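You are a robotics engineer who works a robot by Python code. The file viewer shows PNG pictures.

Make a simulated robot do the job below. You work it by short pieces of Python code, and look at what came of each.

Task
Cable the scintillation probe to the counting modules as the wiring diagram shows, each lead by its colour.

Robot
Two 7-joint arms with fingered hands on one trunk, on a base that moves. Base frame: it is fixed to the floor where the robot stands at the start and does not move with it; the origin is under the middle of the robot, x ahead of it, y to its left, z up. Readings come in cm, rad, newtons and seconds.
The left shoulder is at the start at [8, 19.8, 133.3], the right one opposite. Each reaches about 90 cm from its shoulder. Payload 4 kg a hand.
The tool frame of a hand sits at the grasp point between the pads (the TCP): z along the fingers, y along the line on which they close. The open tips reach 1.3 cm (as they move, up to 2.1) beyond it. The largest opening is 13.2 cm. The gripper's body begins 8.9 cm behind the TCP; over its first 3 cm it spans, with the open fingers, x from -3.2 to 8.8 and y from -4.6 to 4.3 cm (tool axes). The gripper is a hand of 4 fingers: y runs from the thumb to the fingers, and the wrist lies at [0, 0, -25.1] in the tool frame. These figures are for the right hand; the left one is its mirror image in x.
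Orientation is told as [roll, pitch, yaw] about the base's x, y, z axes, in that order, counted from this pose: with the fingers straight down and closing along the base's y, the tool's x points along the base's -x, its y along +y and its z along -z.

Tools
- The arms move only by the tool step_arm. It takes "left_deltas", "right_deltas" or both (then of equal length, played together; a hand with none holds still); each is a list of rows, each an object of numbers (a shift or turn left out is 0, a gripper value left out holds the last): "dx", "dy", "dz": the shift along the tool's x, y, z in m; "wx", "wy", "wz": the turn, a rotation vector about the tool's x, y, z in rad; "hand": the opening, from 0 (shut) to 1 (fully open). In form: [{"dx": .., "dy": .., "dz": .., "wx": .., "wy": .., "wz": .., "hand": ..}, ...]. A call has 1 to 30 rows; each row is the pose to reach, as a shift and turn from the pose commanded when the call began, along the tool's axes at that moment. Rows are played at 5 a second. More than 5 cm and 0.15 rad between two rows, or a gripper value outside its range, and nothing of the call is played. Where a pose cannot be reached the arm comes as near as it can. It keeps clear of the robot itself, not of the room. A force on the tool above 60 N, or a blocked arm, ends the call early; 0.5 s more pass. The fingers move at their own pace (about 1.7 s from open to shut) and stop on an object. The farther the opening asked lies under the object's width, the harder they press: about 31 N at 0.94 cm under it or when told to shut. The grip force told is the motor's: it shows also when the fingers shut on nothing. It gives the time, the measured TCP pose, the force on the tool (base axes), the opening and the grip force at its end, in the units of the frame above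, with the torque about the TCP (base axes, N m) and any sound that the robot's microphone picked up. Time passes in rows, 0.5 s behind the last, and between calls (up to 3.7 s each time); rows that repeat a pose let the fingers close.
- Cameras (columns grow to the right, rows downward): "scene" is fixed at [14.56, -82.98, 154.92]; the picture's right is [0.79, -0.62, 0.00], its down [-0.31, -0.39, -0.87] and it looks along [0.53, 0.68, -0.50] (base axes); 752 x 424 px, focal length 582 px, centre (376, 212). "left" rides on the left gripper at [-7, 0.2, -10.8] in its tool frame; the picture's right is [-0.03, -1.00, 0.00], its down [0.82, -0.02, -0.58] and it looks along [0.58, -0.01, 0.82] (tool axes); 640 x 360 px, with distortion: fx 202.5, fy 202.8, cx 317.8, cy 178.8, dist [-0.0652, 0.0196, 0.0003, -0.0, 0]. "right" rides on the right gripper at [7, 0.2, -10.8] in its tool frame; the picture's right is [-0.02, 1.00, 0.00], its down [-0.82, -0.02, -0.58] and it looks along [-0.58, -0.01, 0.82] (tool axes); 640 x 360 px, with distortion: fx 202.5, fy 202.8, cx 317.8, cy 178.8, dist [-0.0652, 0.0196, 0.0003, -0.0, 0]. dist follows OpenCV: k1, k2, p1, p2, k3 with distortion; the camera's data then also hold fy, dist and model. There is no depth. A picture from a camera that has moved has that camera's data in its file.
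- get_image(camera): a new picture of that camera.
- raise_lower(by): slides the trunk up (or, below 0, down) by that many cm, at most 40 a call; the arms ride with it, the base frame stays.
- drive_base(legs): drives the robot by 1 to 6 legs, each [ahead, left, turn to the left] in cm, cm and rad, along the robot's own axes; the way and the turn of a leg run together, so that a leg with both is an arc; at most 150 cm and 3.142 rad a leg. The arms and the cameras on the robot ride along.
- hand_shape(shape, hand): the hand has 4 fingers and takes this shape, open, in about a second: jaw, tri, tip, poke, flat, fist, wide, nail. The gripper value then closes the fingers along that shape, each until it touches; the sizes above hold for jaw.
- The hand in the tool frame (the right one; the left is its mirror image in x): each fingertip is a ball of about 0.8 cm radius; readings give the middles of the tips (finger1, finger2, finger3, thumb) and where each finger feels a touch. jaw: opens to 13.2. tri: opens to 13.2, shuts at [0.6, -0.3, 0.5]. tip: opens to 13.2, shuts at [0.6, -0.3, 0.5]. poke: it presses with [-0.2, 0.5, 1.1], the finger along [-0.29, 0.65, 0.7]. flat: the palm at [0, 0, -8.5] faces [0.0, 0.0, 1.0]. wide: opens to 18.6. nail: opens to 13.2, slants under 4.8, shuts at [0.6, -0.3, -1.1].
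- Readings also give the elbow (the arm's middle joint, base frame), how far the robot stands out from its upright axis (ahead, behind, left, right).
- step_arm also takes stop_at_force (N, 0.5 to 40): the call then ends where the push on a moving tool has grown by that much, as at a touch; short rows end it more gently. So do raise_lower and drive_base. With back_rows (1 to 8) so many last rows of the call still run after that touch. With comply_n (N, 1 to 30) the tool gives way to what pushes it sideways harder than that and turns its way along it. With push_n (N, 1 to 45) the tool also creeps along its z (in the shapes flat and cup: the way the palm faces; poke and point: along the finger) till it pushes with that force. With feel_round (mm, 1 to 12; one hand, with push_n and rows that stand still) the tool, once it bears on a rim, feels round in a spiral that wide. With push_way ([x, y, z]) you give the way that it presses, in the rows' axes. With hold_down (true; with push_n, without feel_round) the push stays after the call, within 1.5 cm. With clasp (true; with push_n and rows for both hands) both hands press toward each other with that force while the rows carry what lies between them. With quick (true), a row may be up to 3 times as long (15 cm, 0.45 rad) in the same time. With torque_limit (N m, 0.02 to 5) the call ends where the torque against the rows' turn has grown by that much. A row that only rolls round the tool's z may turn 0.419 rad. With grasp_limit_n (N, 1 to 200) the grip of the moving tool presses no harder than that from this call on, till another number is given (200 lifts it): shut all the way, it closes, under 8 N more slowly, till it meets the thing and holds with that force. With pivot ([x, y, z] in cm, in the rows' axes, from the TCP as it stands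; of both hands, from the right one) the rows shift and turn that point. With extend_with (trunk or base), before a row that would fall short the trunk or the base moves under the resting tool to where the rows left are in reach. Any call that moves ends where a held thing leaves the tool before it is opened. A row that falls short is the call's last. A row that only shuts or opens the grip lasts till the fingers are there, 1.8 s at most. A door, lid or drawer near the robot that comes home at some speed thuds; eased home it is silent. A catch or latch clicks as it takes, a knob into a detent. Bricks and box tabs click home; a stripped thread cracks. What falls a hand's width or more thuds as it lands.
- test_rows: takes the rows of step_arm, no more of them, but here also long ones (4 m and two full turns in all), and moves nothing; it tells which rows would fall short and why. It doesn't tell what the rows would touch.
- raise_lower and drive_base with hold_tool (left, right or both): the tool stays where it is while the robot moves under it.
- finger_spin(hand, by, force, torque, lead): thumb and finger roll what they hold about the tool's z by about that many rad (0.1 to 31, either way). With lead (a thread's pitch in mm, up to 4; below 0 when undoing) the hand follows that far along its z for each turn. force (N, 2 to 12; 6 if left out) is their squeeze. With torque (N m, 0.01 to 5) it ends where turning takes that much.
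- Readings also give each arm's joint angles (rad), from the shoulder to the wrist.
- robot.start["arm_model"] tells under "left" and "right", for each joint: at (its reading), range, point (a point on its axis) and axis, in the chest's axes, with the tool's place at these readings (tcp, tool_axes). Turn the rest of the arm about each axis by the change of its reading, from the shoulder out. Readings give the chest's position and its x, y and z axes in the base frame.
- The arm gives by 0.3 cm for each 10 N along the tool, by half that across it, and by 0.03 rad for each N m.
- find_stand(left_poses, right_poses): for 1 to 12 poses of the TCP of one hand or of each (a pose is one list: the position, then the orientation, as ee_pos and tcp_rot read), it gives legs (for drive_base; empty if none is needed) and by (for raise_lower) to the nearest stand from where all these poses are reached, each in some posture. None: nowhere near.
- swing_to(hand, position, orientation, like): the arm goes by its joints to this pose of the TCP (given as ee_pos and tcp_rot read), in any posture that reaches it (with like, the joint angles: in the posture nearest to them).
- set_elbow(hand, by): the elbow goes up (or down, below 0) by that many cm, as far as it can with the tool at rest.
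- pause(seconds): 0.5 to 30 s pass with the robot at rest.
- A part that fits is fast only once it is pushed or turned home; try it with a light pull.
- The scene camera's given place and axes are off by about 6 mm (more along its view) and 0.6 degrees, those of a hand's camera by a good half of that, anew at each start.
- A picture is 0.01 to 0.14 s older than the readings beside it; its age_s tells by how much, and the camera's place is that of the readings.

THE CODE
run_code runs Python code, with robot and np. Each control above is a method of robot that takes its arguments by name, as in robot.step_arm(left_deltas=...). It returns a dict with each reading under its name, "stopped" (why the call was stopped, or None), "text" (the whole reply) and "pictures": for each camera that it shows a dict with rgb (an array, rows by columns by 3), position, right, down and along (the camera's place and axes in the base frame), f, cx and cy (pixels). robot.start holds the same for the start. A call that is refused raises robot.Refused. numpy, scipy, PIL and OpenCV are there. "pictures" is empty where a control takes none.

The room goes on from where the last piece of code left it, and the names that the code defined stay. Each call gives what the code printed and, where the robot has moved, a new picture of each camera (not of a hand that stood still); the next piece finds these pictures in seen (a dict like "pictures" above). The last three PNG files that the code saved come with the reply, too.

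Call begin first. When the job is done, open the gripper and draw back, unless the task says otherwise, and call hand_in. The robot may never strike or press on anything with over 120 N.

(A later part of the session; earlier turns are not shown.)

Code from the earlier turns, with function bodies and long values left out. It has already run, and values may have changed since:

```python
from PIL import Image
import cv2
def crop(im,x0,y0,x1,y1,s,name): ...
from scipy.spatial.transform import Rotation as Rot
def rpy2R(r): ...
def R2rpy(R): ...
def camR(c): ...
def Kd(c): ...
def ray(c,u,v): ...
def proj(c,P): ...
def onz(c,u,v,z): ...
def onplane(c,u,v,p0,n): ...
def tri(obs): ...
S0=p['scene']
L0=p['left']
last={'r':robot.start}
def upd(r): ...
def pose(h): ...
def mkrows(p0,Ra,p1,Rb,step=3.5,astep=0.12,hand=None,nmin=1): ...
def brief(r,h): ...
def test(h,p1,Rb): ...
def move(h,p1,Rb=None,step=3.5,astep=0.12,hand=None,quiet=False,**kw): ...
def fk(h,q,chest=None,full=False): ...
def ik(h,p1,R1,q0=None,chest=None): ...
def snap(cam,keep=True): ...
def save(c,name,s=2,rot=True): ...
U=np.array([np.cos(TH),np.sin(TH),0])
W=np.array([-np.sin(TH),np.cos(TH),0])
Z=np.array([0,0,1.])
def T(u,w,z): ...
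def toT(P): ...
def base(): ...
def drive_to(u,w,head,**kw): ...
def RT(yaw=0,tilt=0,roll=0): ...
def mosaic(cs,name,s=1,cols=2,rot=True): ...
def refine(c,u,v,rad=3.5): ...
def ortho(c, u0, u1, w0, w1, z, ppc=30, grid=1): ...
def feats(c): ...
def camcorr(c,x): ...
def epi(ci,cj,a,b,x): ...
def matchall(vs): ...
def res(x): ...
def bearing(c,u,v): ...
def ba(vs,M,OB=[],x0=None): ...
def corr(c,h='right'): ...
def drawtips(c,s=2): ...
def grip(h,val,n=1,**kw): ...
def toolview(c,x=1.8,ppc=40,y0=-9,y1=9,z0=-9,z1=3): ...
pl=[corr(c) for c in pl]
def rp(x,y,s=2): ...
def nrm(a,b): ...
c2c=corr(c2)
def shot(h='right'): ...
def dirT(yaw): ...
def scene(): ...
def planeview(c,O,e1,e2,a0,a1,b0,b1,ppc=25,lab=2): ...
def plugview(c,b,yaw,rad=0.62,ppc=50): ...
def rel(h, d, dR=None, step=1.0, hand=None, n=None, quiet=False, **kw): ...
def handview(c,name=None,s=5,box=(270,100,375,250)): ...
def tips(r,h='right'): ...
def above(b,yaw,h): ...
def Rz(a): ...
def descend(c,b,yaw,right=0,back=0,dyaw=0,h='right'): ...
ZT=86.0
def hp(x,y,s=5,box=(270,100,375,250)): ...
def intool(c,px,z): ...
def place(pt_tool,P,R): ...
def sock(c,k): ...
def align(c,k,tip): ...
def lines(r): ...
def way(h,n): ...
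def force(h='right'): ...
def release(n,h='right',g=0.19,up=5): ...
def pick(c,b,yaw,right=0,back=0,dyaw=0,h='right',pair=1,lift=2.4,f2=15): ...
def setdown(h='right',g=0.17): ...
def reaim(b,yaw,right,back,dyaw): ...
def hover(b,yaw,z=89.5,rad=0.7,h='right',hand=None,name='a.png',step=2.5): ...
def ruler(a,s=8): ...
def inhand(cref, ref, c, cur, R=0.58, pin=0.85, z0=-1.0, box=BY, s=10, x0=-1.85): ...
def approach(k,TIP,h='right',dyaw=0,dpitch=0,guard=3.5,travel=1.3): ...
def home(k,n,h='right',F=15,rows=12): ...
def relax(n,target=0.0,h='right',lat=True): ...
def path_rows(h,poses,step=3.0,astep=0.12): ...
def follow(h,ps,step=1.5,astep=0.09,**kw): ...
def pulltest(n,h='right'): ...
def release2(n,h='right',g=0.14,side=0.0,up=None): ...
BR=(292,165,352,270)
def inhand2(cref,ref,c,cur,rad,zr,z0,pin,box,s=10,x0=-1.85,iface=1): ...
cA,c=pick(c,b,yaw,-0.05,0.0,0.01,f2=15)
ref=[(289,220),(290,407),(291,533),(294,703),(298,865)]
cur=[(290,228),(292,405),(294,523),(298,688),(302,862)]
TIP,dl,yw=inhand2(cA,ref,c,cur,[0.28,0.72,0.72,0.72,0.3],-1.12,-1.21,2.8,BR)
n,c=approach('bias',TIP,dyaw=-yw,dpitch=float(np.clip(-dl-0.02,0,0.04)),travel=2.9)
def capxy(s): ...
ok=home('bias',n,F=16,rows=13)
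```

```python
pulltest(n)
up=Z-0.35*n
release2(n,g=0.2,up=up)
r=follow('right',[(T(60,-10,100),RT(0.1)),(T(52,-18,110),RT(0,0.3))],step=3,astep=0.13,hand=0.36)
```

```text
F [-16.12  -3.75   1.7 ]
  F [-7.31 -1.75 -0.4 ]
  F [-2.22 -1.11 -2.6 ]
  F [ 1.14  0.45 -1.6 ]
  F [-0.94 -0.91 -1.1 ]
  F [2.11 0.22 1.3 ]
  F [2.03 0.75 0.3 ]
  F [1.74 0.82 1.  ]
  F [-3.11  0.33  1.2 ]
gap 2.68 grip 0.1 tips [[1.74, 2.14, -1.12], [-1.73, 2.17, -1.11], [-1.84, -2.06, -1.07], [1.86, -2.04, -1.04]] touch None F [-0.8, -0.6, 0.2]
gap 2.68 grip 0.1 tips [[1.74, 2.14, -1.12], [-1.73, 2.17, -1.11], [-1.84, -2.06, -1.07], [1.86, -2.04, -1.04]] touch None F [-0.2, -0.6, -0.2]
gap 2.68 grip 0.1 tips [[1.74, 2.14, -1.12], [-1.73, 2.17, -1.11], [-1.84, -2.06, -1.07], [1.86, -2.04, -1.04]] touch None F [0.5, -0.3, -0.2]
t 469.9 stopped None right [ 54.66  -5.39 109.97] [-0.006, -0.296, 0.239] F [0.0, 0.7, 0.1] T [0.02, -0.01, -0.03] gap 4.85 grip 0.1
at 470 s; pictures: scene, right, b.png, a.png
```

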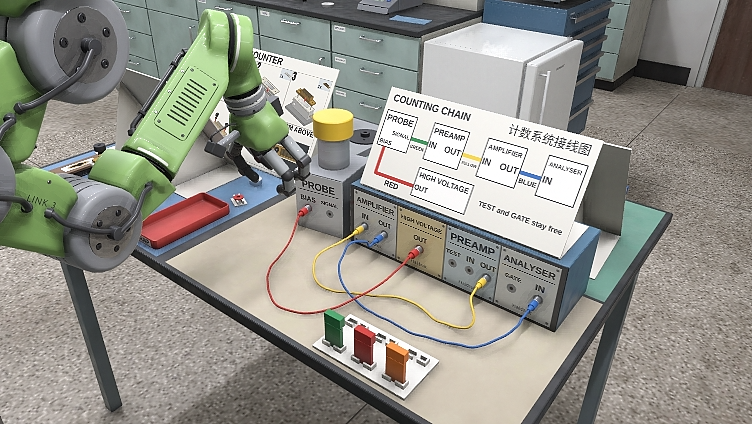

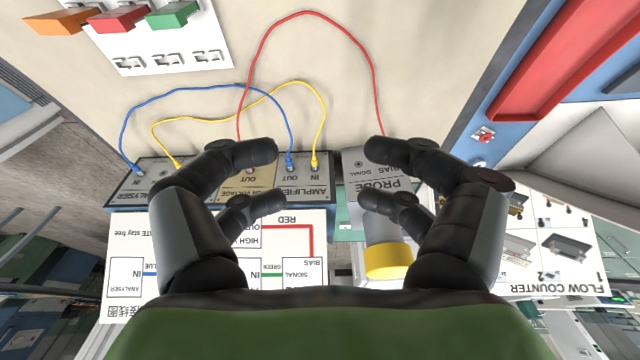

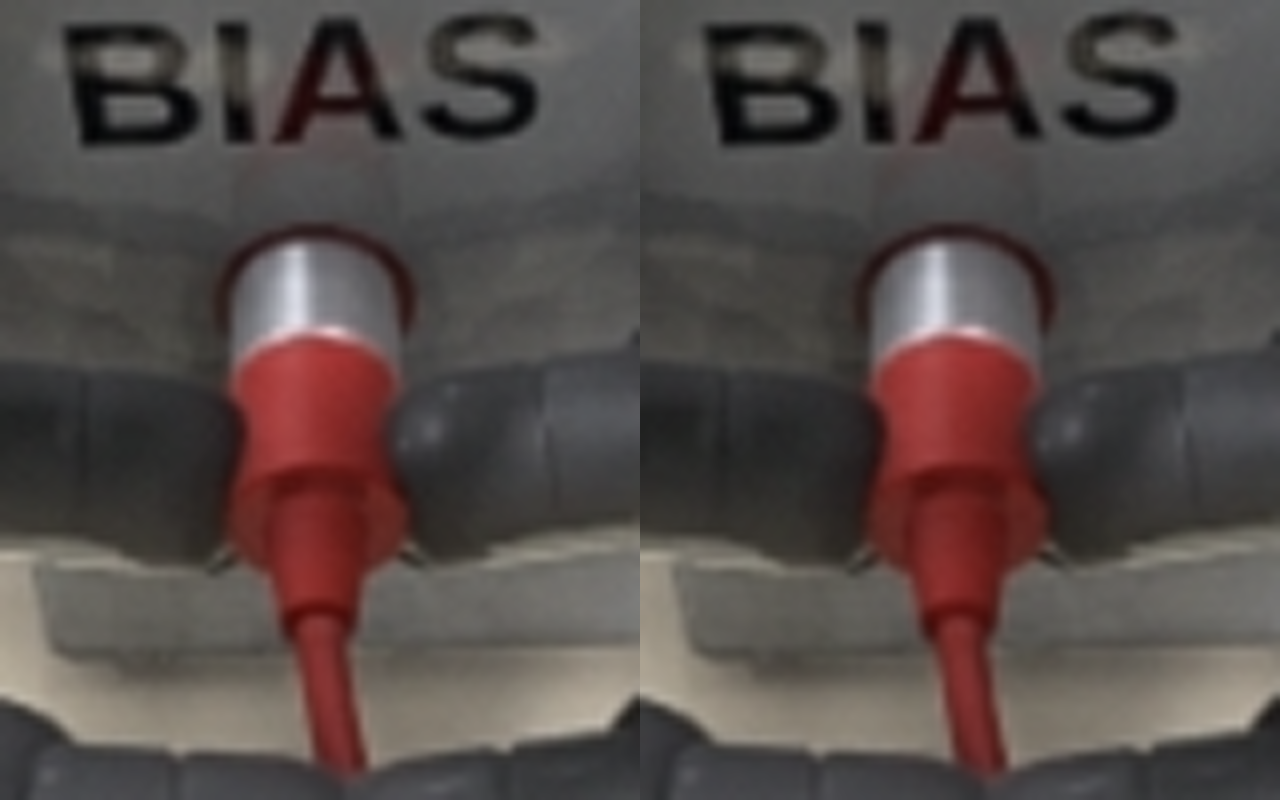

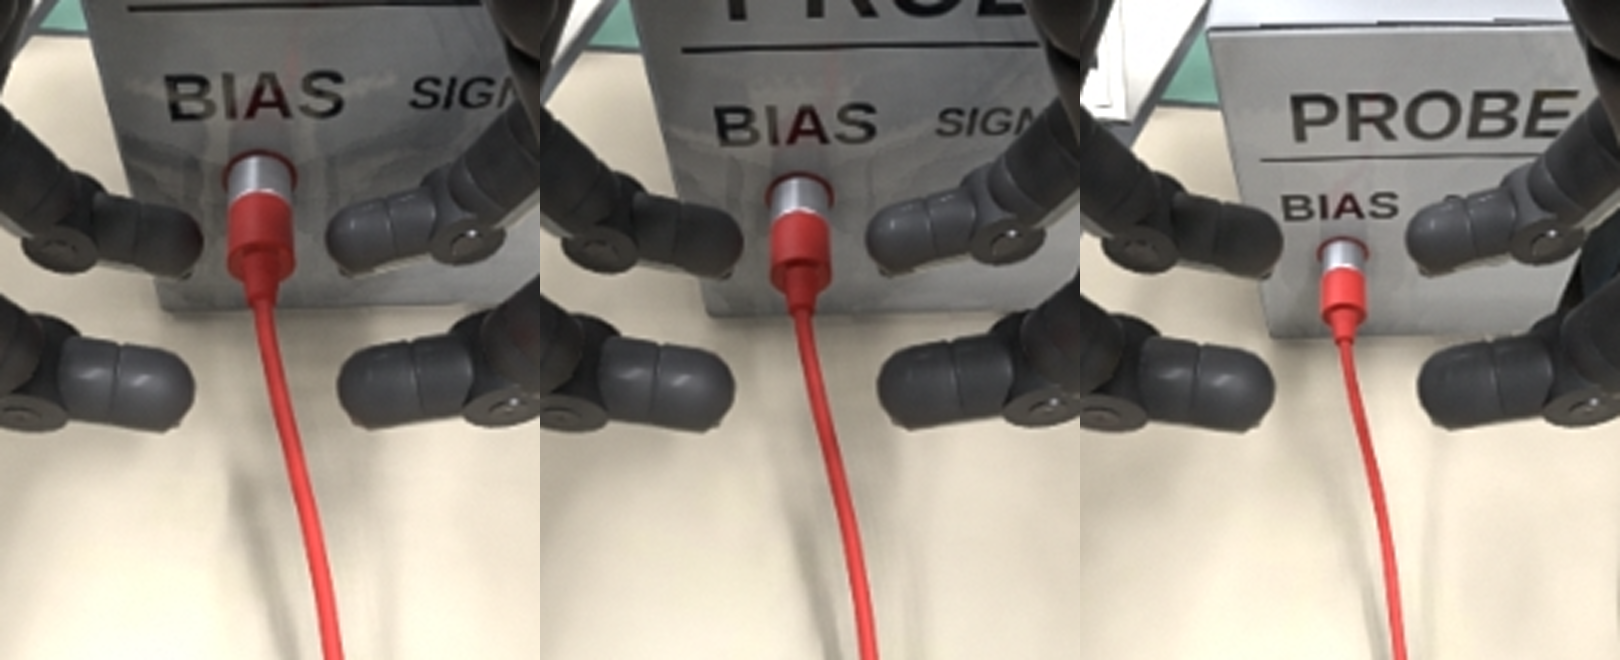

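```python
def floorview(c,u0=-120,u1=330,w0=-230,w1=230,ppc=1.6,z=0):
    H=int((u1-u0)*ppc);Wd=int((w1-w0)*ppc)
    uu=u1-(np.arange(H)+.5)/ppc; ww=w1-(np.arange(Wd)+.5)/ppc
    G=(uu[:,None,None]*U+ww[None,:,None]*W+z*Z).reshape(-1,3)
    Q=(G-c['position'])@camR(c); ok=(Q[:,2]>1)&(np.hypot(Q[:,0],Q[:,1])<2.3*Q[:,2])
    px=proj(c,G).astype(np.float32); px[~ok]=-100; px=px.reshape(H,Wd,2)
    o=cv2.remap(c['rgb'],px[...,0],px[...,1],cv2.INTER_LINEAR)
    f=lambda u,w:(int((w1-w)*ppc),int((u1-u)*ppc))
    for u in range(-100,u1,50):
        cv2.putText(o,str(u),(0,f(u,0)[1]+4),0,0.4,(255,255,0),1)
        for w in range(-200,w1,50): cv2.drawMarker(o,f(u,w),(255,0,0),0,5)
    for w in range(-200,w1,50): cv2.putText(o,str(w),(f(0,w)[0]-10,10),0,0.4,(255,255,0),1)
    cv2.rectangle(o,f(43.3,77),f(131.7,-66),(0,255,255),1)
    return o
ims=[floorview(k) for k in (S0,c2c,pl[4],L0)]
Image.fromarray(np.vstack([np.hstack(ims[:2]),np.hstack(ims[2:])])).save('a.png')
```

```text
at 470 s; pictures: a.png
```

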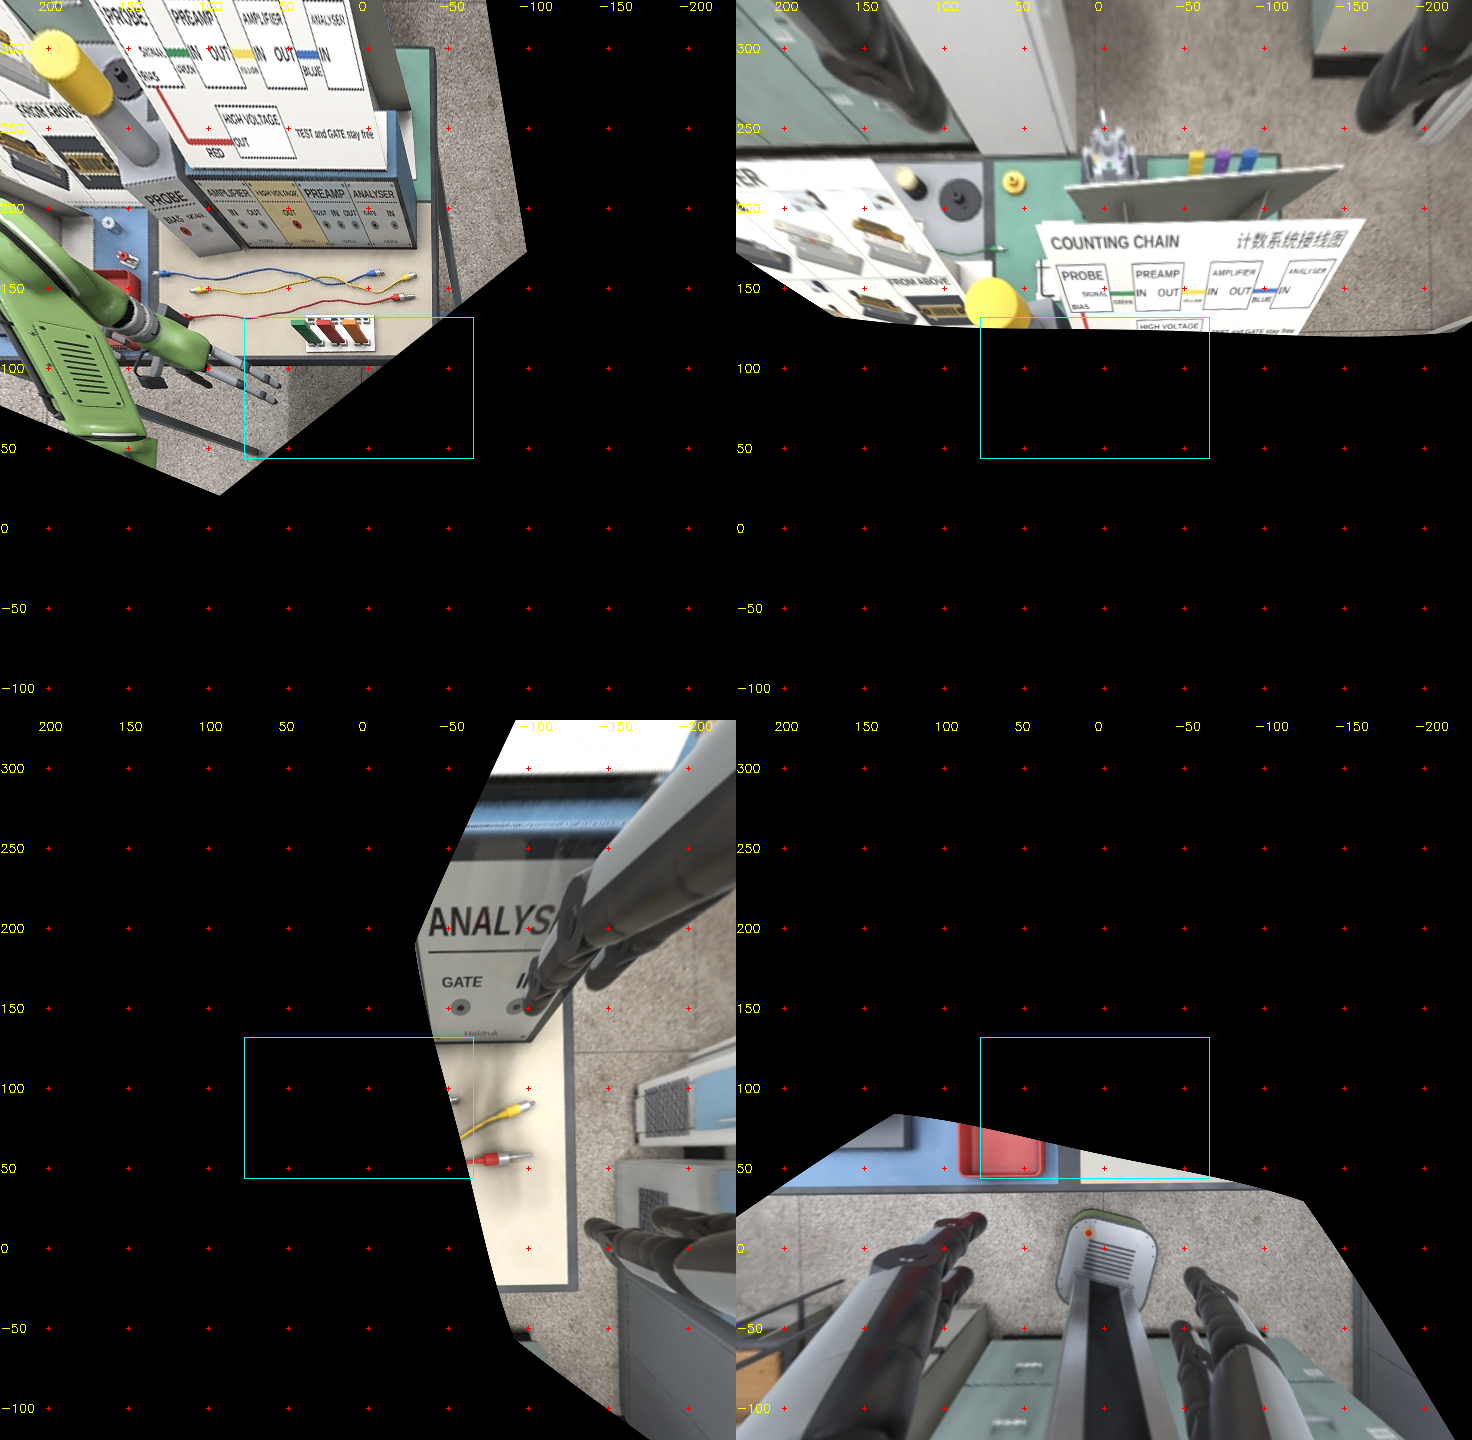

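```python
FL={'right':np.eye(3),'left':np.diag([-1.,-1,1])}
def pose(h):
    r=last['r']; return np.array(r[h+'_ee_pos'],float), rpy2R(r[h+'_tcp_rot'])@FL[h]
def act(h,rows):
    if h=='right': return rows
    return [{k:(-v if k in('dx','dy','wx','wy') else v) for k,v in d.items()} for d in rows]
def test(h,p1,Rb):
    p0,Ra=pose(h); rows=mkrows(p0,Ra,p1,Rb,step=8,astep=0.3)
    return robot.test_rows(**{h+'_deltas':act(h,rows)})['text'].split('\n')[0]
def move(h,p1,Rb=None,step=3.5,astep=0.12,hand=None,quiet=False,**kw):
    p0,Ra=pose(h)
    if Rb is None: Rb=Ra
    rows=mkrows(p0,Ra,p1,Rb,step,astep,hand)
    if len(rows)>30:
        s=29/len(rows); pm=p0+(np.array(p1)-p0)*s; Rm=Ra@Rot.from_rotvec(Rot.from_matrix(Ra.T@Rb).as_rotvec()*s).as_matrix()
        r=move(h,pm,Rm,step,astep,hand,True,**kw)
        if r['stopped']: brief(r,h); return r
        return move(h,p1,Rb,step,astep,hand,quiet,**kw)
    r=upd(robot.step_arm(**{h+'_deltas':act(h,rows)},**kw))
    if not quiet: brief(r,h)
    return r
def rel(h,d,dR=None,step=1.0,hand=None,n=None,quiet=False,**kw):
    p0,Ra=pose(h); Rb=Ra if dR is None else dR@Ra
    rows=mkrows(p0,Ra,p0+np.array(d,float),Rb,step,0.1,hand,n or 1)
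    r=upd(robot.step_arm(**{h+'_deltas':act(h,rows)},**kw))
    if not quiet: brief(r,h); print('   table frame',toT(r[h+'_ee_pos']),'F',toT(r[h+'_contact_force']))
    return r
def way(h,n): return [float(x) for x in FL[h]@pose(h)[1].T@n]
def B(a,l,z):  # robot frame -> base frame
    b=base(); return np.array([b[0]+a*np.cos(b[2])-l*np.sin(b[2]),b[1]+a*np.sin(b[2])+l*np.cos(b[2]),z])
def RB(yaw=0,tilt=0,roll=0): return rpy2R([roll,-tilt,base()[2]+yaw])
r=drive_to(-5,-4,0)
print(r['left_joint angles'],r['right_joint angles'],r['stands out'],r['chest position'])
print(test('right',B(41,-15,108),RB(0,0.2)))
# left: arc back to the front while turning the hand round
for sg in (1,-1):
    ps=[]
    for i,a in enumerate([0.9,0.6,0.3,0.0,-0.1]):
        y=(1.2+np.pi) if False else None
        y0=1.2+np.pi*sg; y=y0*(1-(i+1)/5)
        ps.append((B(8+34*np.cos(a),19.8+34*np.sin(a),106),RB(y,0.04*(i+1))))
    rows=act('left',path_rows('left',ps,step=8,astep=0.3)); print(sg,len(rows),robot.test_rows(left_deltas=rows)['text'].split('\n')[0][:250])
```

```text
base [-5.38 -3.92] head -0.001 stopped None t 471.6
[1.196, -0.693, 1.585, 1.117, 2.005, 2.684, -2.705] [-0.23, -1.037, 1.679, 1.51, 0.817, -2.374, -0.482] [43.6, 27.5, 60.5, 29.5] [-3.59, -4.65, 140.13]
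every row is in reach
1 15 left hand would fall short: row 2, 3, 4, 5, 6, 7, 8, 9, 10, 11, 12, 13, 14, 15 (row 2: joint 3, 7 at its end (1 is at the shoulder); short by 1.6 cm and 0.14 rad; another posture of the arm reaches the last pose; with extend_with the robot looks for 
-1 10 left hand would fall short: row 3, 4, 5, 6, 7, 8, 9, 10 (row 3: the arm would meet the robot's body; short by 0.9 cm and 0.035 rad; another posture of the arm reaches the last pose; with extend_with the robot looks for a place from which the rows are
at 472 s; pictures: scene, right, left
```

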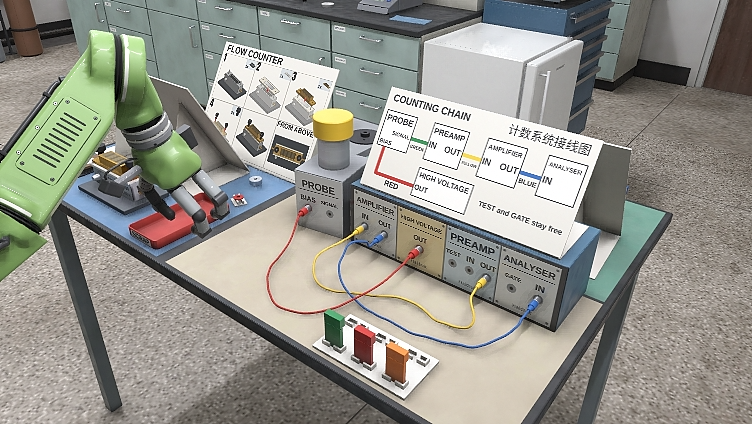

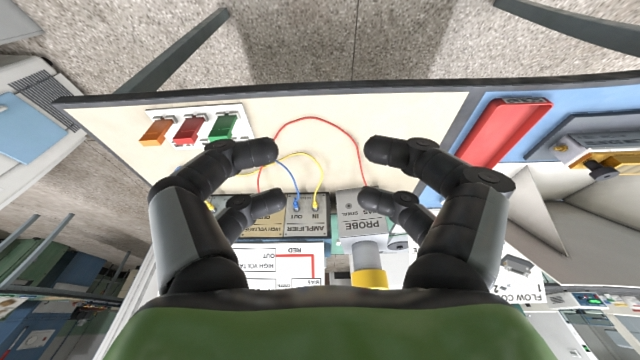

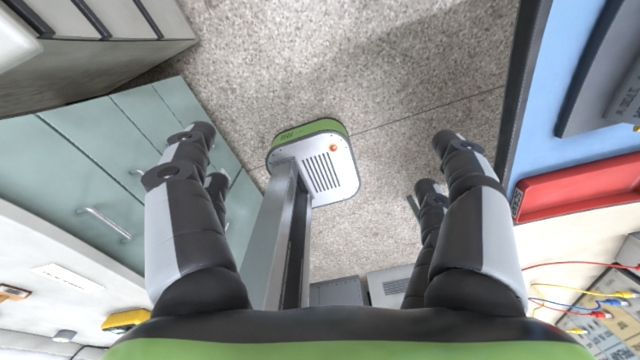

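```python
done=False
for rad,z in [(36,104),(38,104),(40,104)]:
    ps=[]
    for i,a in enumerate([1.2,0.9,0.6,0.3,0.0,-0.1]):
        y=(1.2-np.pi)*(1-i/5)
        ps.append((B(8+rad*np.cos(a),19.8+rad*np.sin(a),z),RB(y,0.0 if i<4 else 0.1)))
    rows=act('left',path_rows('left',ps,step=3.5,astep=0.13)); t=robot.test_rows(left_deltas=rows)['text'].split('\n')[0][:250]; print(rad,len(rows),t)
    if 'every row' in t:
        r=upd(robot.step_arm(left_deltas=rows)); brief(r,'left'); done=True; break
print(r['left_joint angles'],r['stands out'])
```

```text
36 20 every row is in reach
t 476.6 stopped None left [ 34.21  20.79 104.33] [-0.004, 0.107, -2.914] F [-0.8, -0.1, -0.7] T [-0.02, 0.01, 0.01] gap 13.17 grip 0.1
[-0.119, -0.576, 1.274, 1.388, 2.053, 2.611, 0.602] [46.5, 27.5, 27.5, 29.4]
at 477 s; pictures: scene, right, left
```

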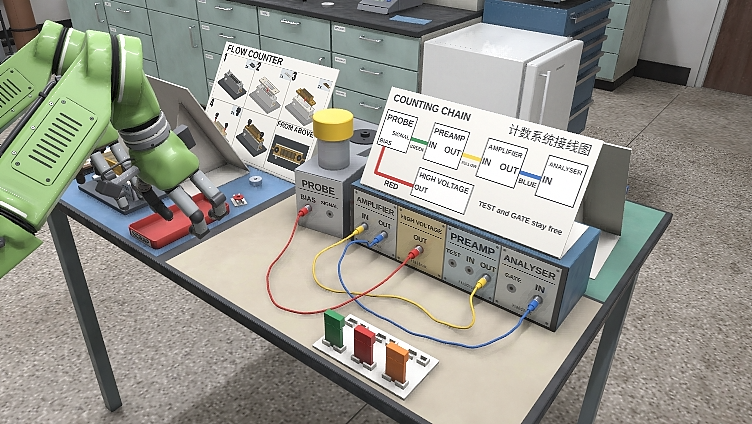

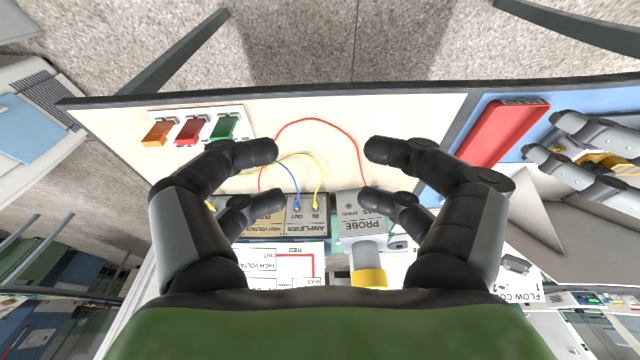

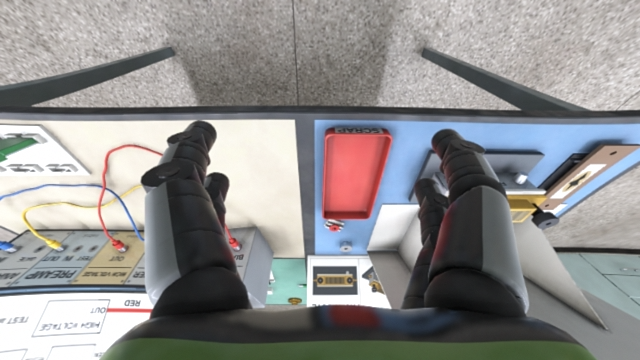

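```python
lv=[shot('left')]
P=pose('left')[0]
print(test('left',B(44,22,106),RB(1.3,0.25)))
r=move('left',B(44,22,106),RB(1.3,0.25)); cl=shot('left'); lv.append(cl)
print(test('right',B(44,-22,108),RB(-1.2,0.25)))
r=move('right',B(44,-22,108),RB(-1.2,0.25)); cr=shot('right')
mosaic([cl,cr],'b.png',1.2)
Image.fromarray(np.hstack([floorview(cl),floorview(cr)])).save('a.png')
```

```text
every row is in reach
t 479.2 stopped None left [ 33.38  26.47 105.96] [0.002, 0.246, -1.598] F [0.1, 0.3, 0.0] T [-0.03, 0.0, 0.05] gap 13.17 grip 0.0
every row is in reach
t 482.5 stopped None right [ 43.64 -16.08 108.02] [-0.001, -0.249, -0.965] F [0.6, -0.7, -0.5] T [0.0, -0.02, 0.0] gap 4.85 grip 0.1
at 482 s; pictures: scene, right, left, b.png, a.png
```

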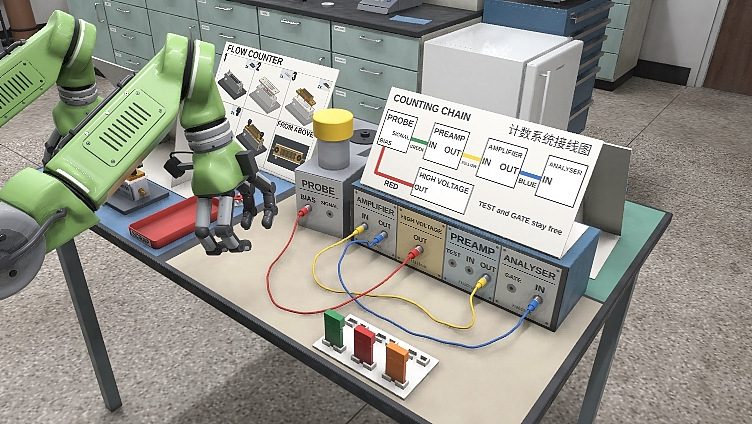

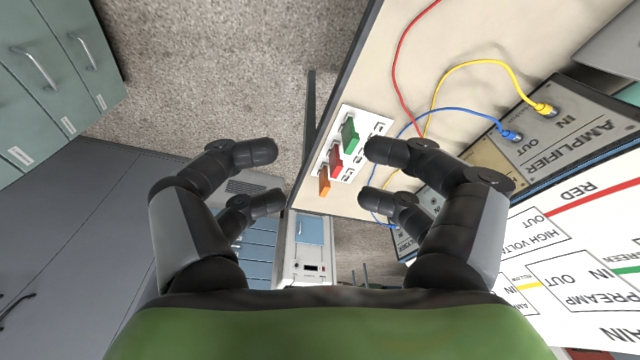

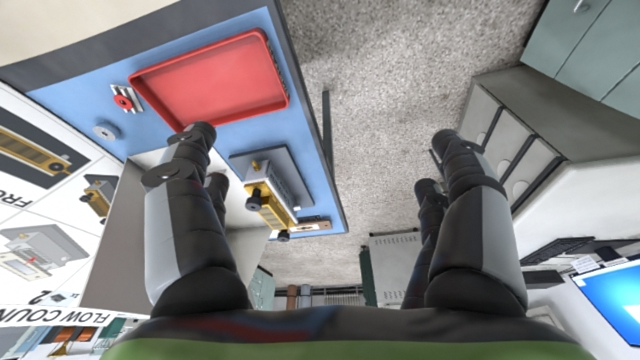

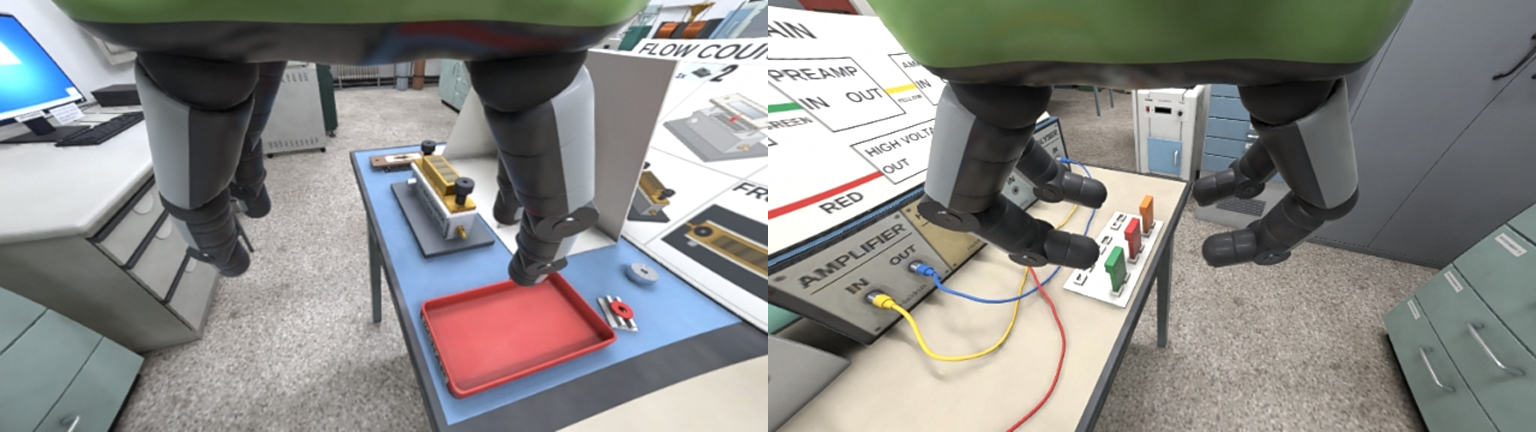

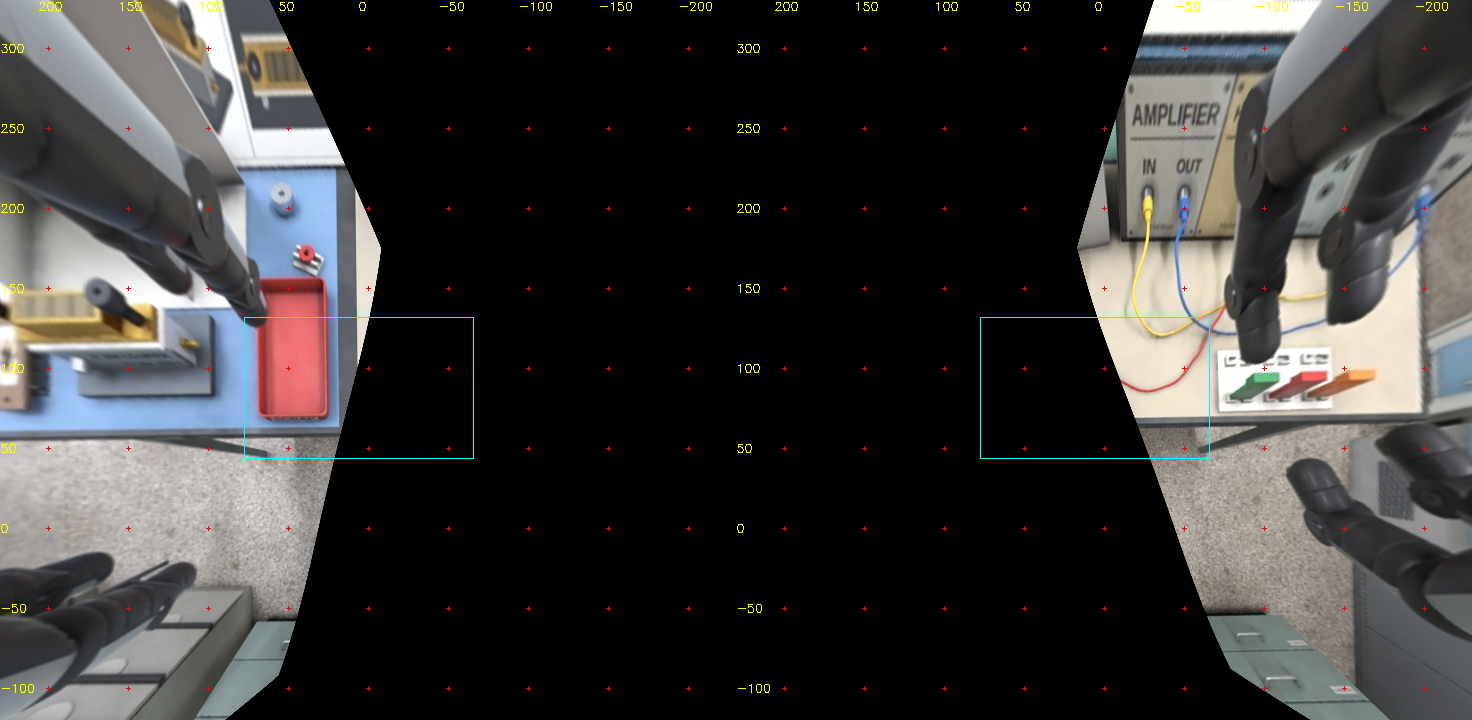

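```python
for h,l in (('left',15),('right',-15)):
    print(test(h,B(43,l,108),RB(0,0.25))); r=move(h,B(43,l,108),RB(0,0.25))
print(r['stands out'])
r=upd(robot.hand_shape(shape='nail',hand='left'))
r=drive_to(-6,-108,0); lines(r); print(r['stands out'])
cl=shot('left');cr=shot('right')
mosaic([cl,cr],'b.png',1.2)
Image.fromarray(np.hstack([floorview(cl),floorview(cr)])).save('a.png')
```

```text
every row is in reach
t 485.1 stopped None left [ 33.96  19.54 107.7 ] [0.005, 0.248, -2.912] F [-0.1, 0.3, 0.4] T [0.02, -0.04, 0.02] gap 13.17 grip 0.0
every row is in reach
t 488.2 stopped None right [ 40.9   -9.8  108.33] [0.0, -0.248, 0.237] F [-0.6, 0.5, -0.9] T [0.01, -0.02, 0.02] gap 4.85 grip 0.0
[45.7, 27.5, 27.9, 27.5]
base [  -5.66 -108.29] head -0.004 stopped None t 494.8
[45.7, 27.5, 27.7, 27.8]
at 495 s; pictures: scene, right, left, b.png, a.png
```

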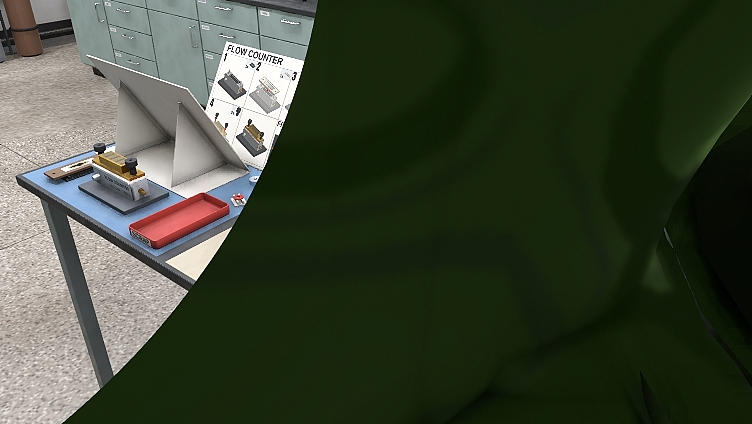

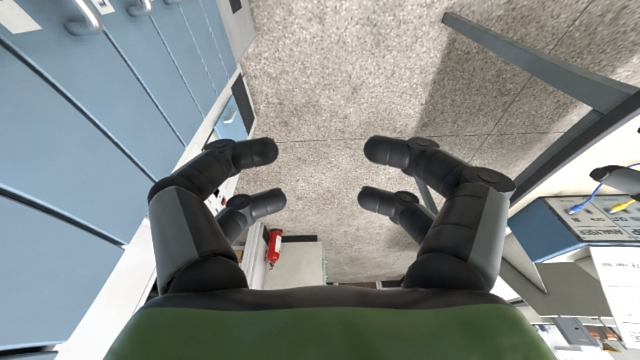

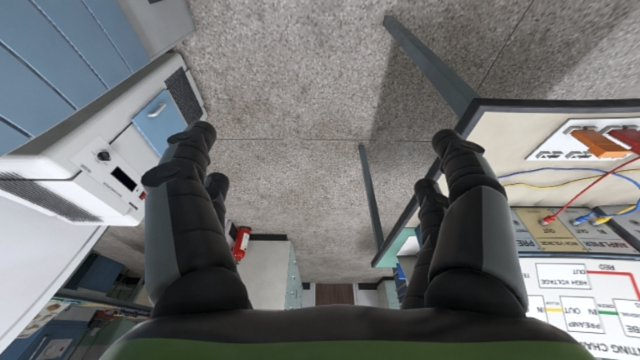

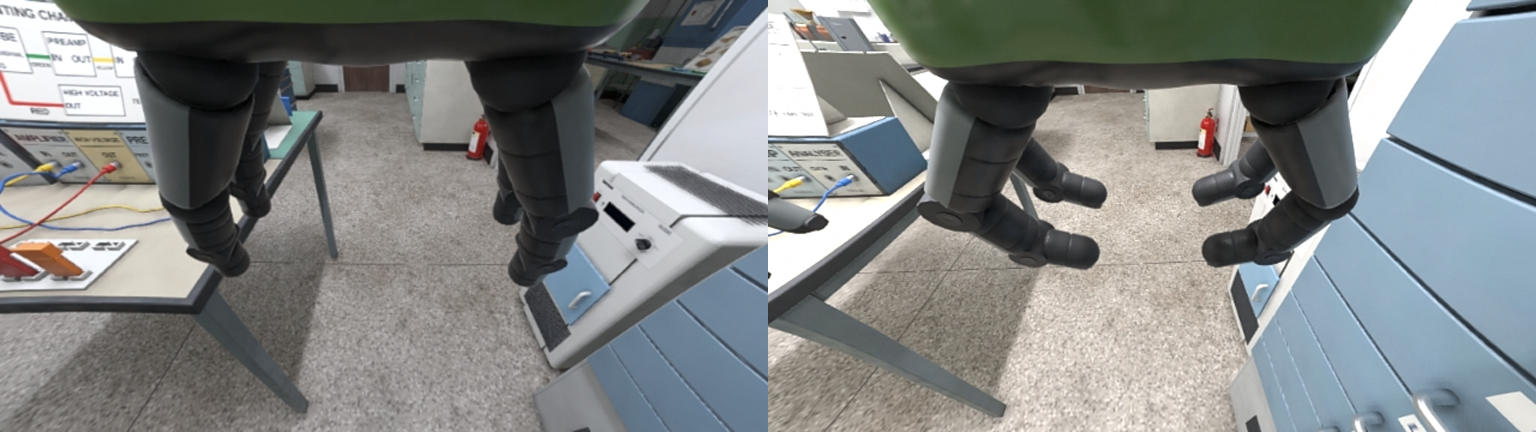

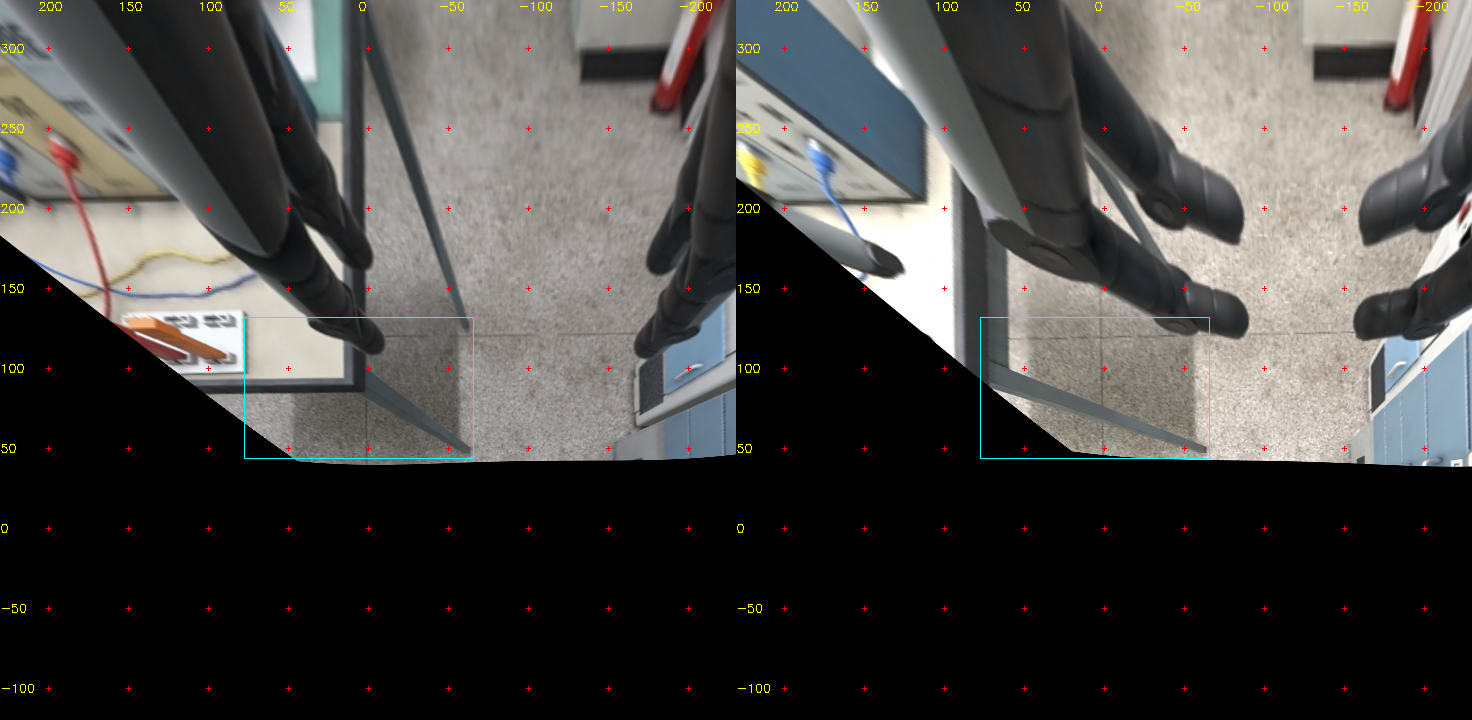

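```python
r=drive_to(90,-108,0); lines(r)
if not r['stopped']: r=drive_to(183,-112,0); lines(r)
if not r['stopped']: r=drive_to(183,-112,np.pi/2); lines(r)
cl=shot('left');cr=shot('right')
mosaic([cl,cr],'b.png',1.2)
Image.fromarray(np.hstack([floorview(cl),floorview(cr)])).save('a.png')
```

```text
base [  90.49 -108.44] head -0.012 stopped None t 500.4
base [ 183.03 -112.23] head -0.008 stopped None t 506.2
base [ 183.06 -112.23] head 1.577 stopped None t 510.5
at 511 s; pictures: scene, right, left, b.png, a.png
```

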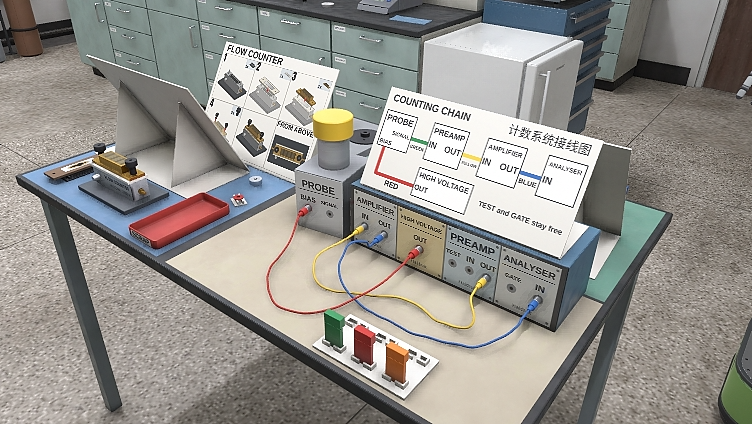

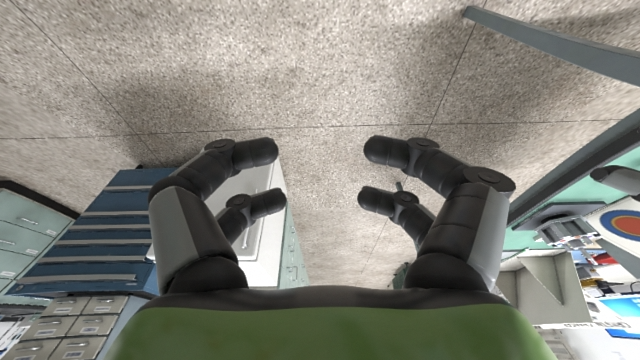

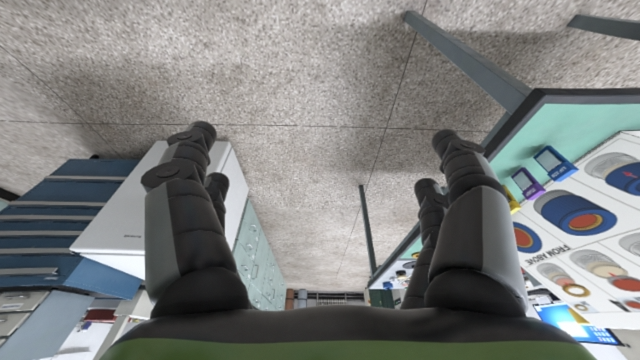

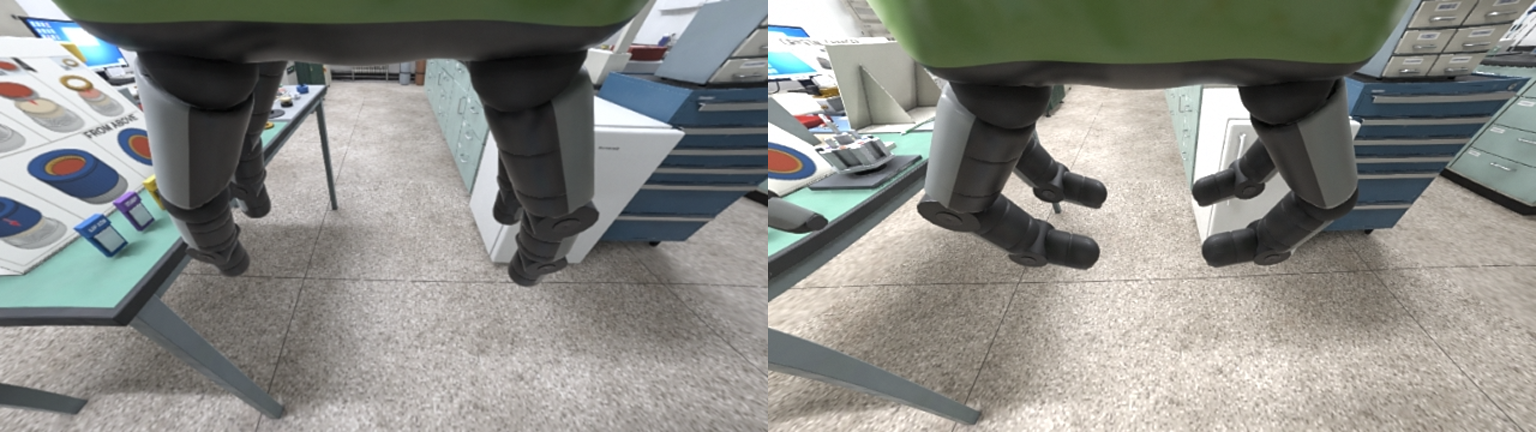

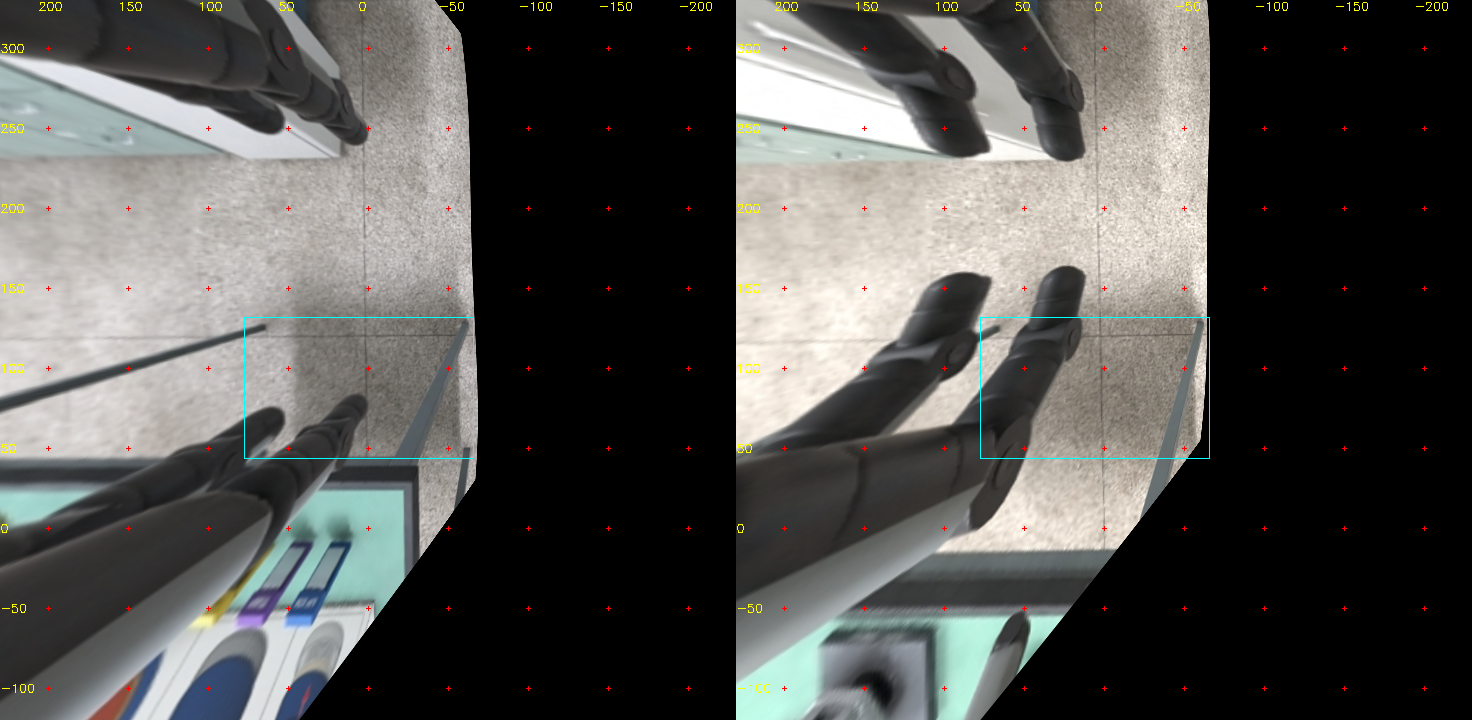

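```python
r=drive_to(184,35,np.pi/2); lines(r)
if not r['stopped']: r=drive_to(184,35,np.pi); lines(r)
cl=shot('left');cr=shot('right')
mosaic([cl,cr],'b.png',1.2)
```

```text
base [184.88  34.4 ] head 1.563 stopped None t 519.4
base [183.77  34.88] head -3.15 stopped None t 523.9
at 524 s; pictures: scene, right, left, b.png
```

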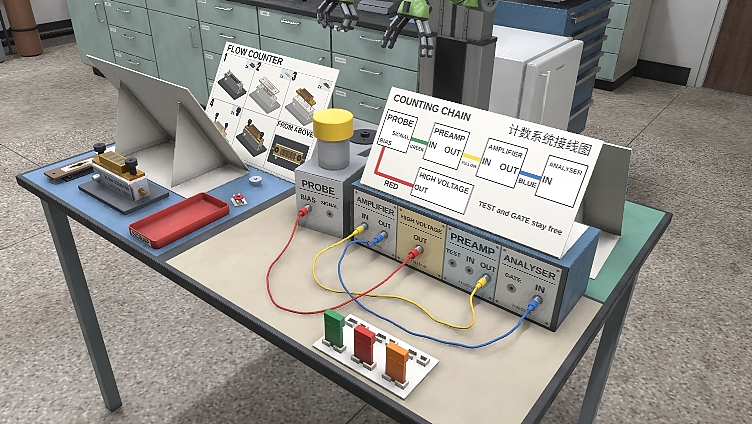

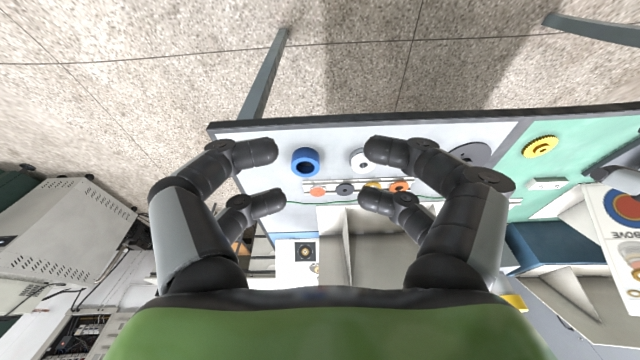

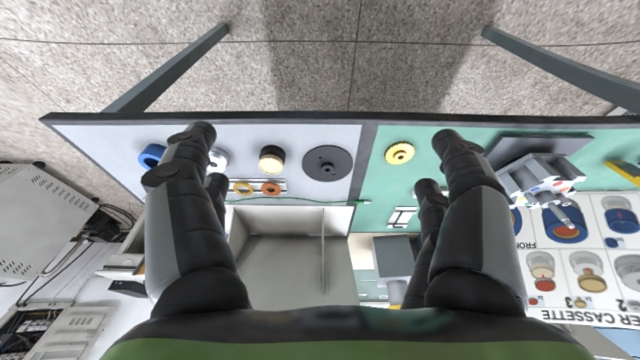

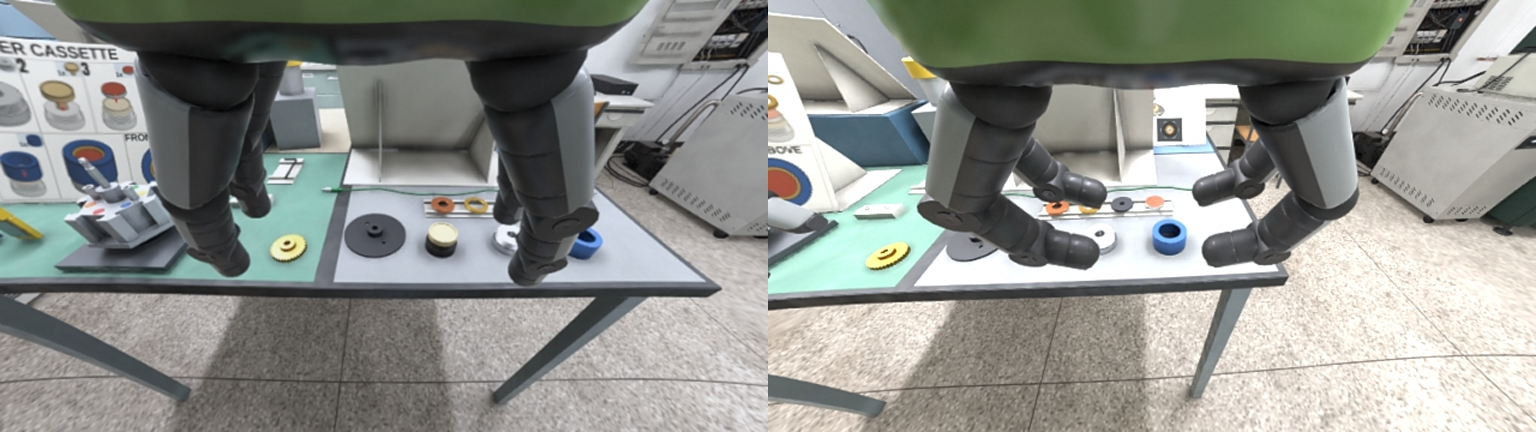

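```python
far=[cl,cr]
r=grip('right',1.0,3)
r=drive_to(166,36,np.pi); lines(r)
cl=shot('left');cr=shot('right'); far+=[cl,cr]
save(cl,'b.png');save(cr,'c.png')
Image.fromarray(np.vstack([ortho(k,92,132,-2,78,ZT+0.3,16,4) for k in (cl,cr)])).save('a.png')
```

```text
base [166.05  36.08] head -3.141 stopped None t 528.1
at 528 s; pictures: scene, right, left, b.png, c.png, a.png
```

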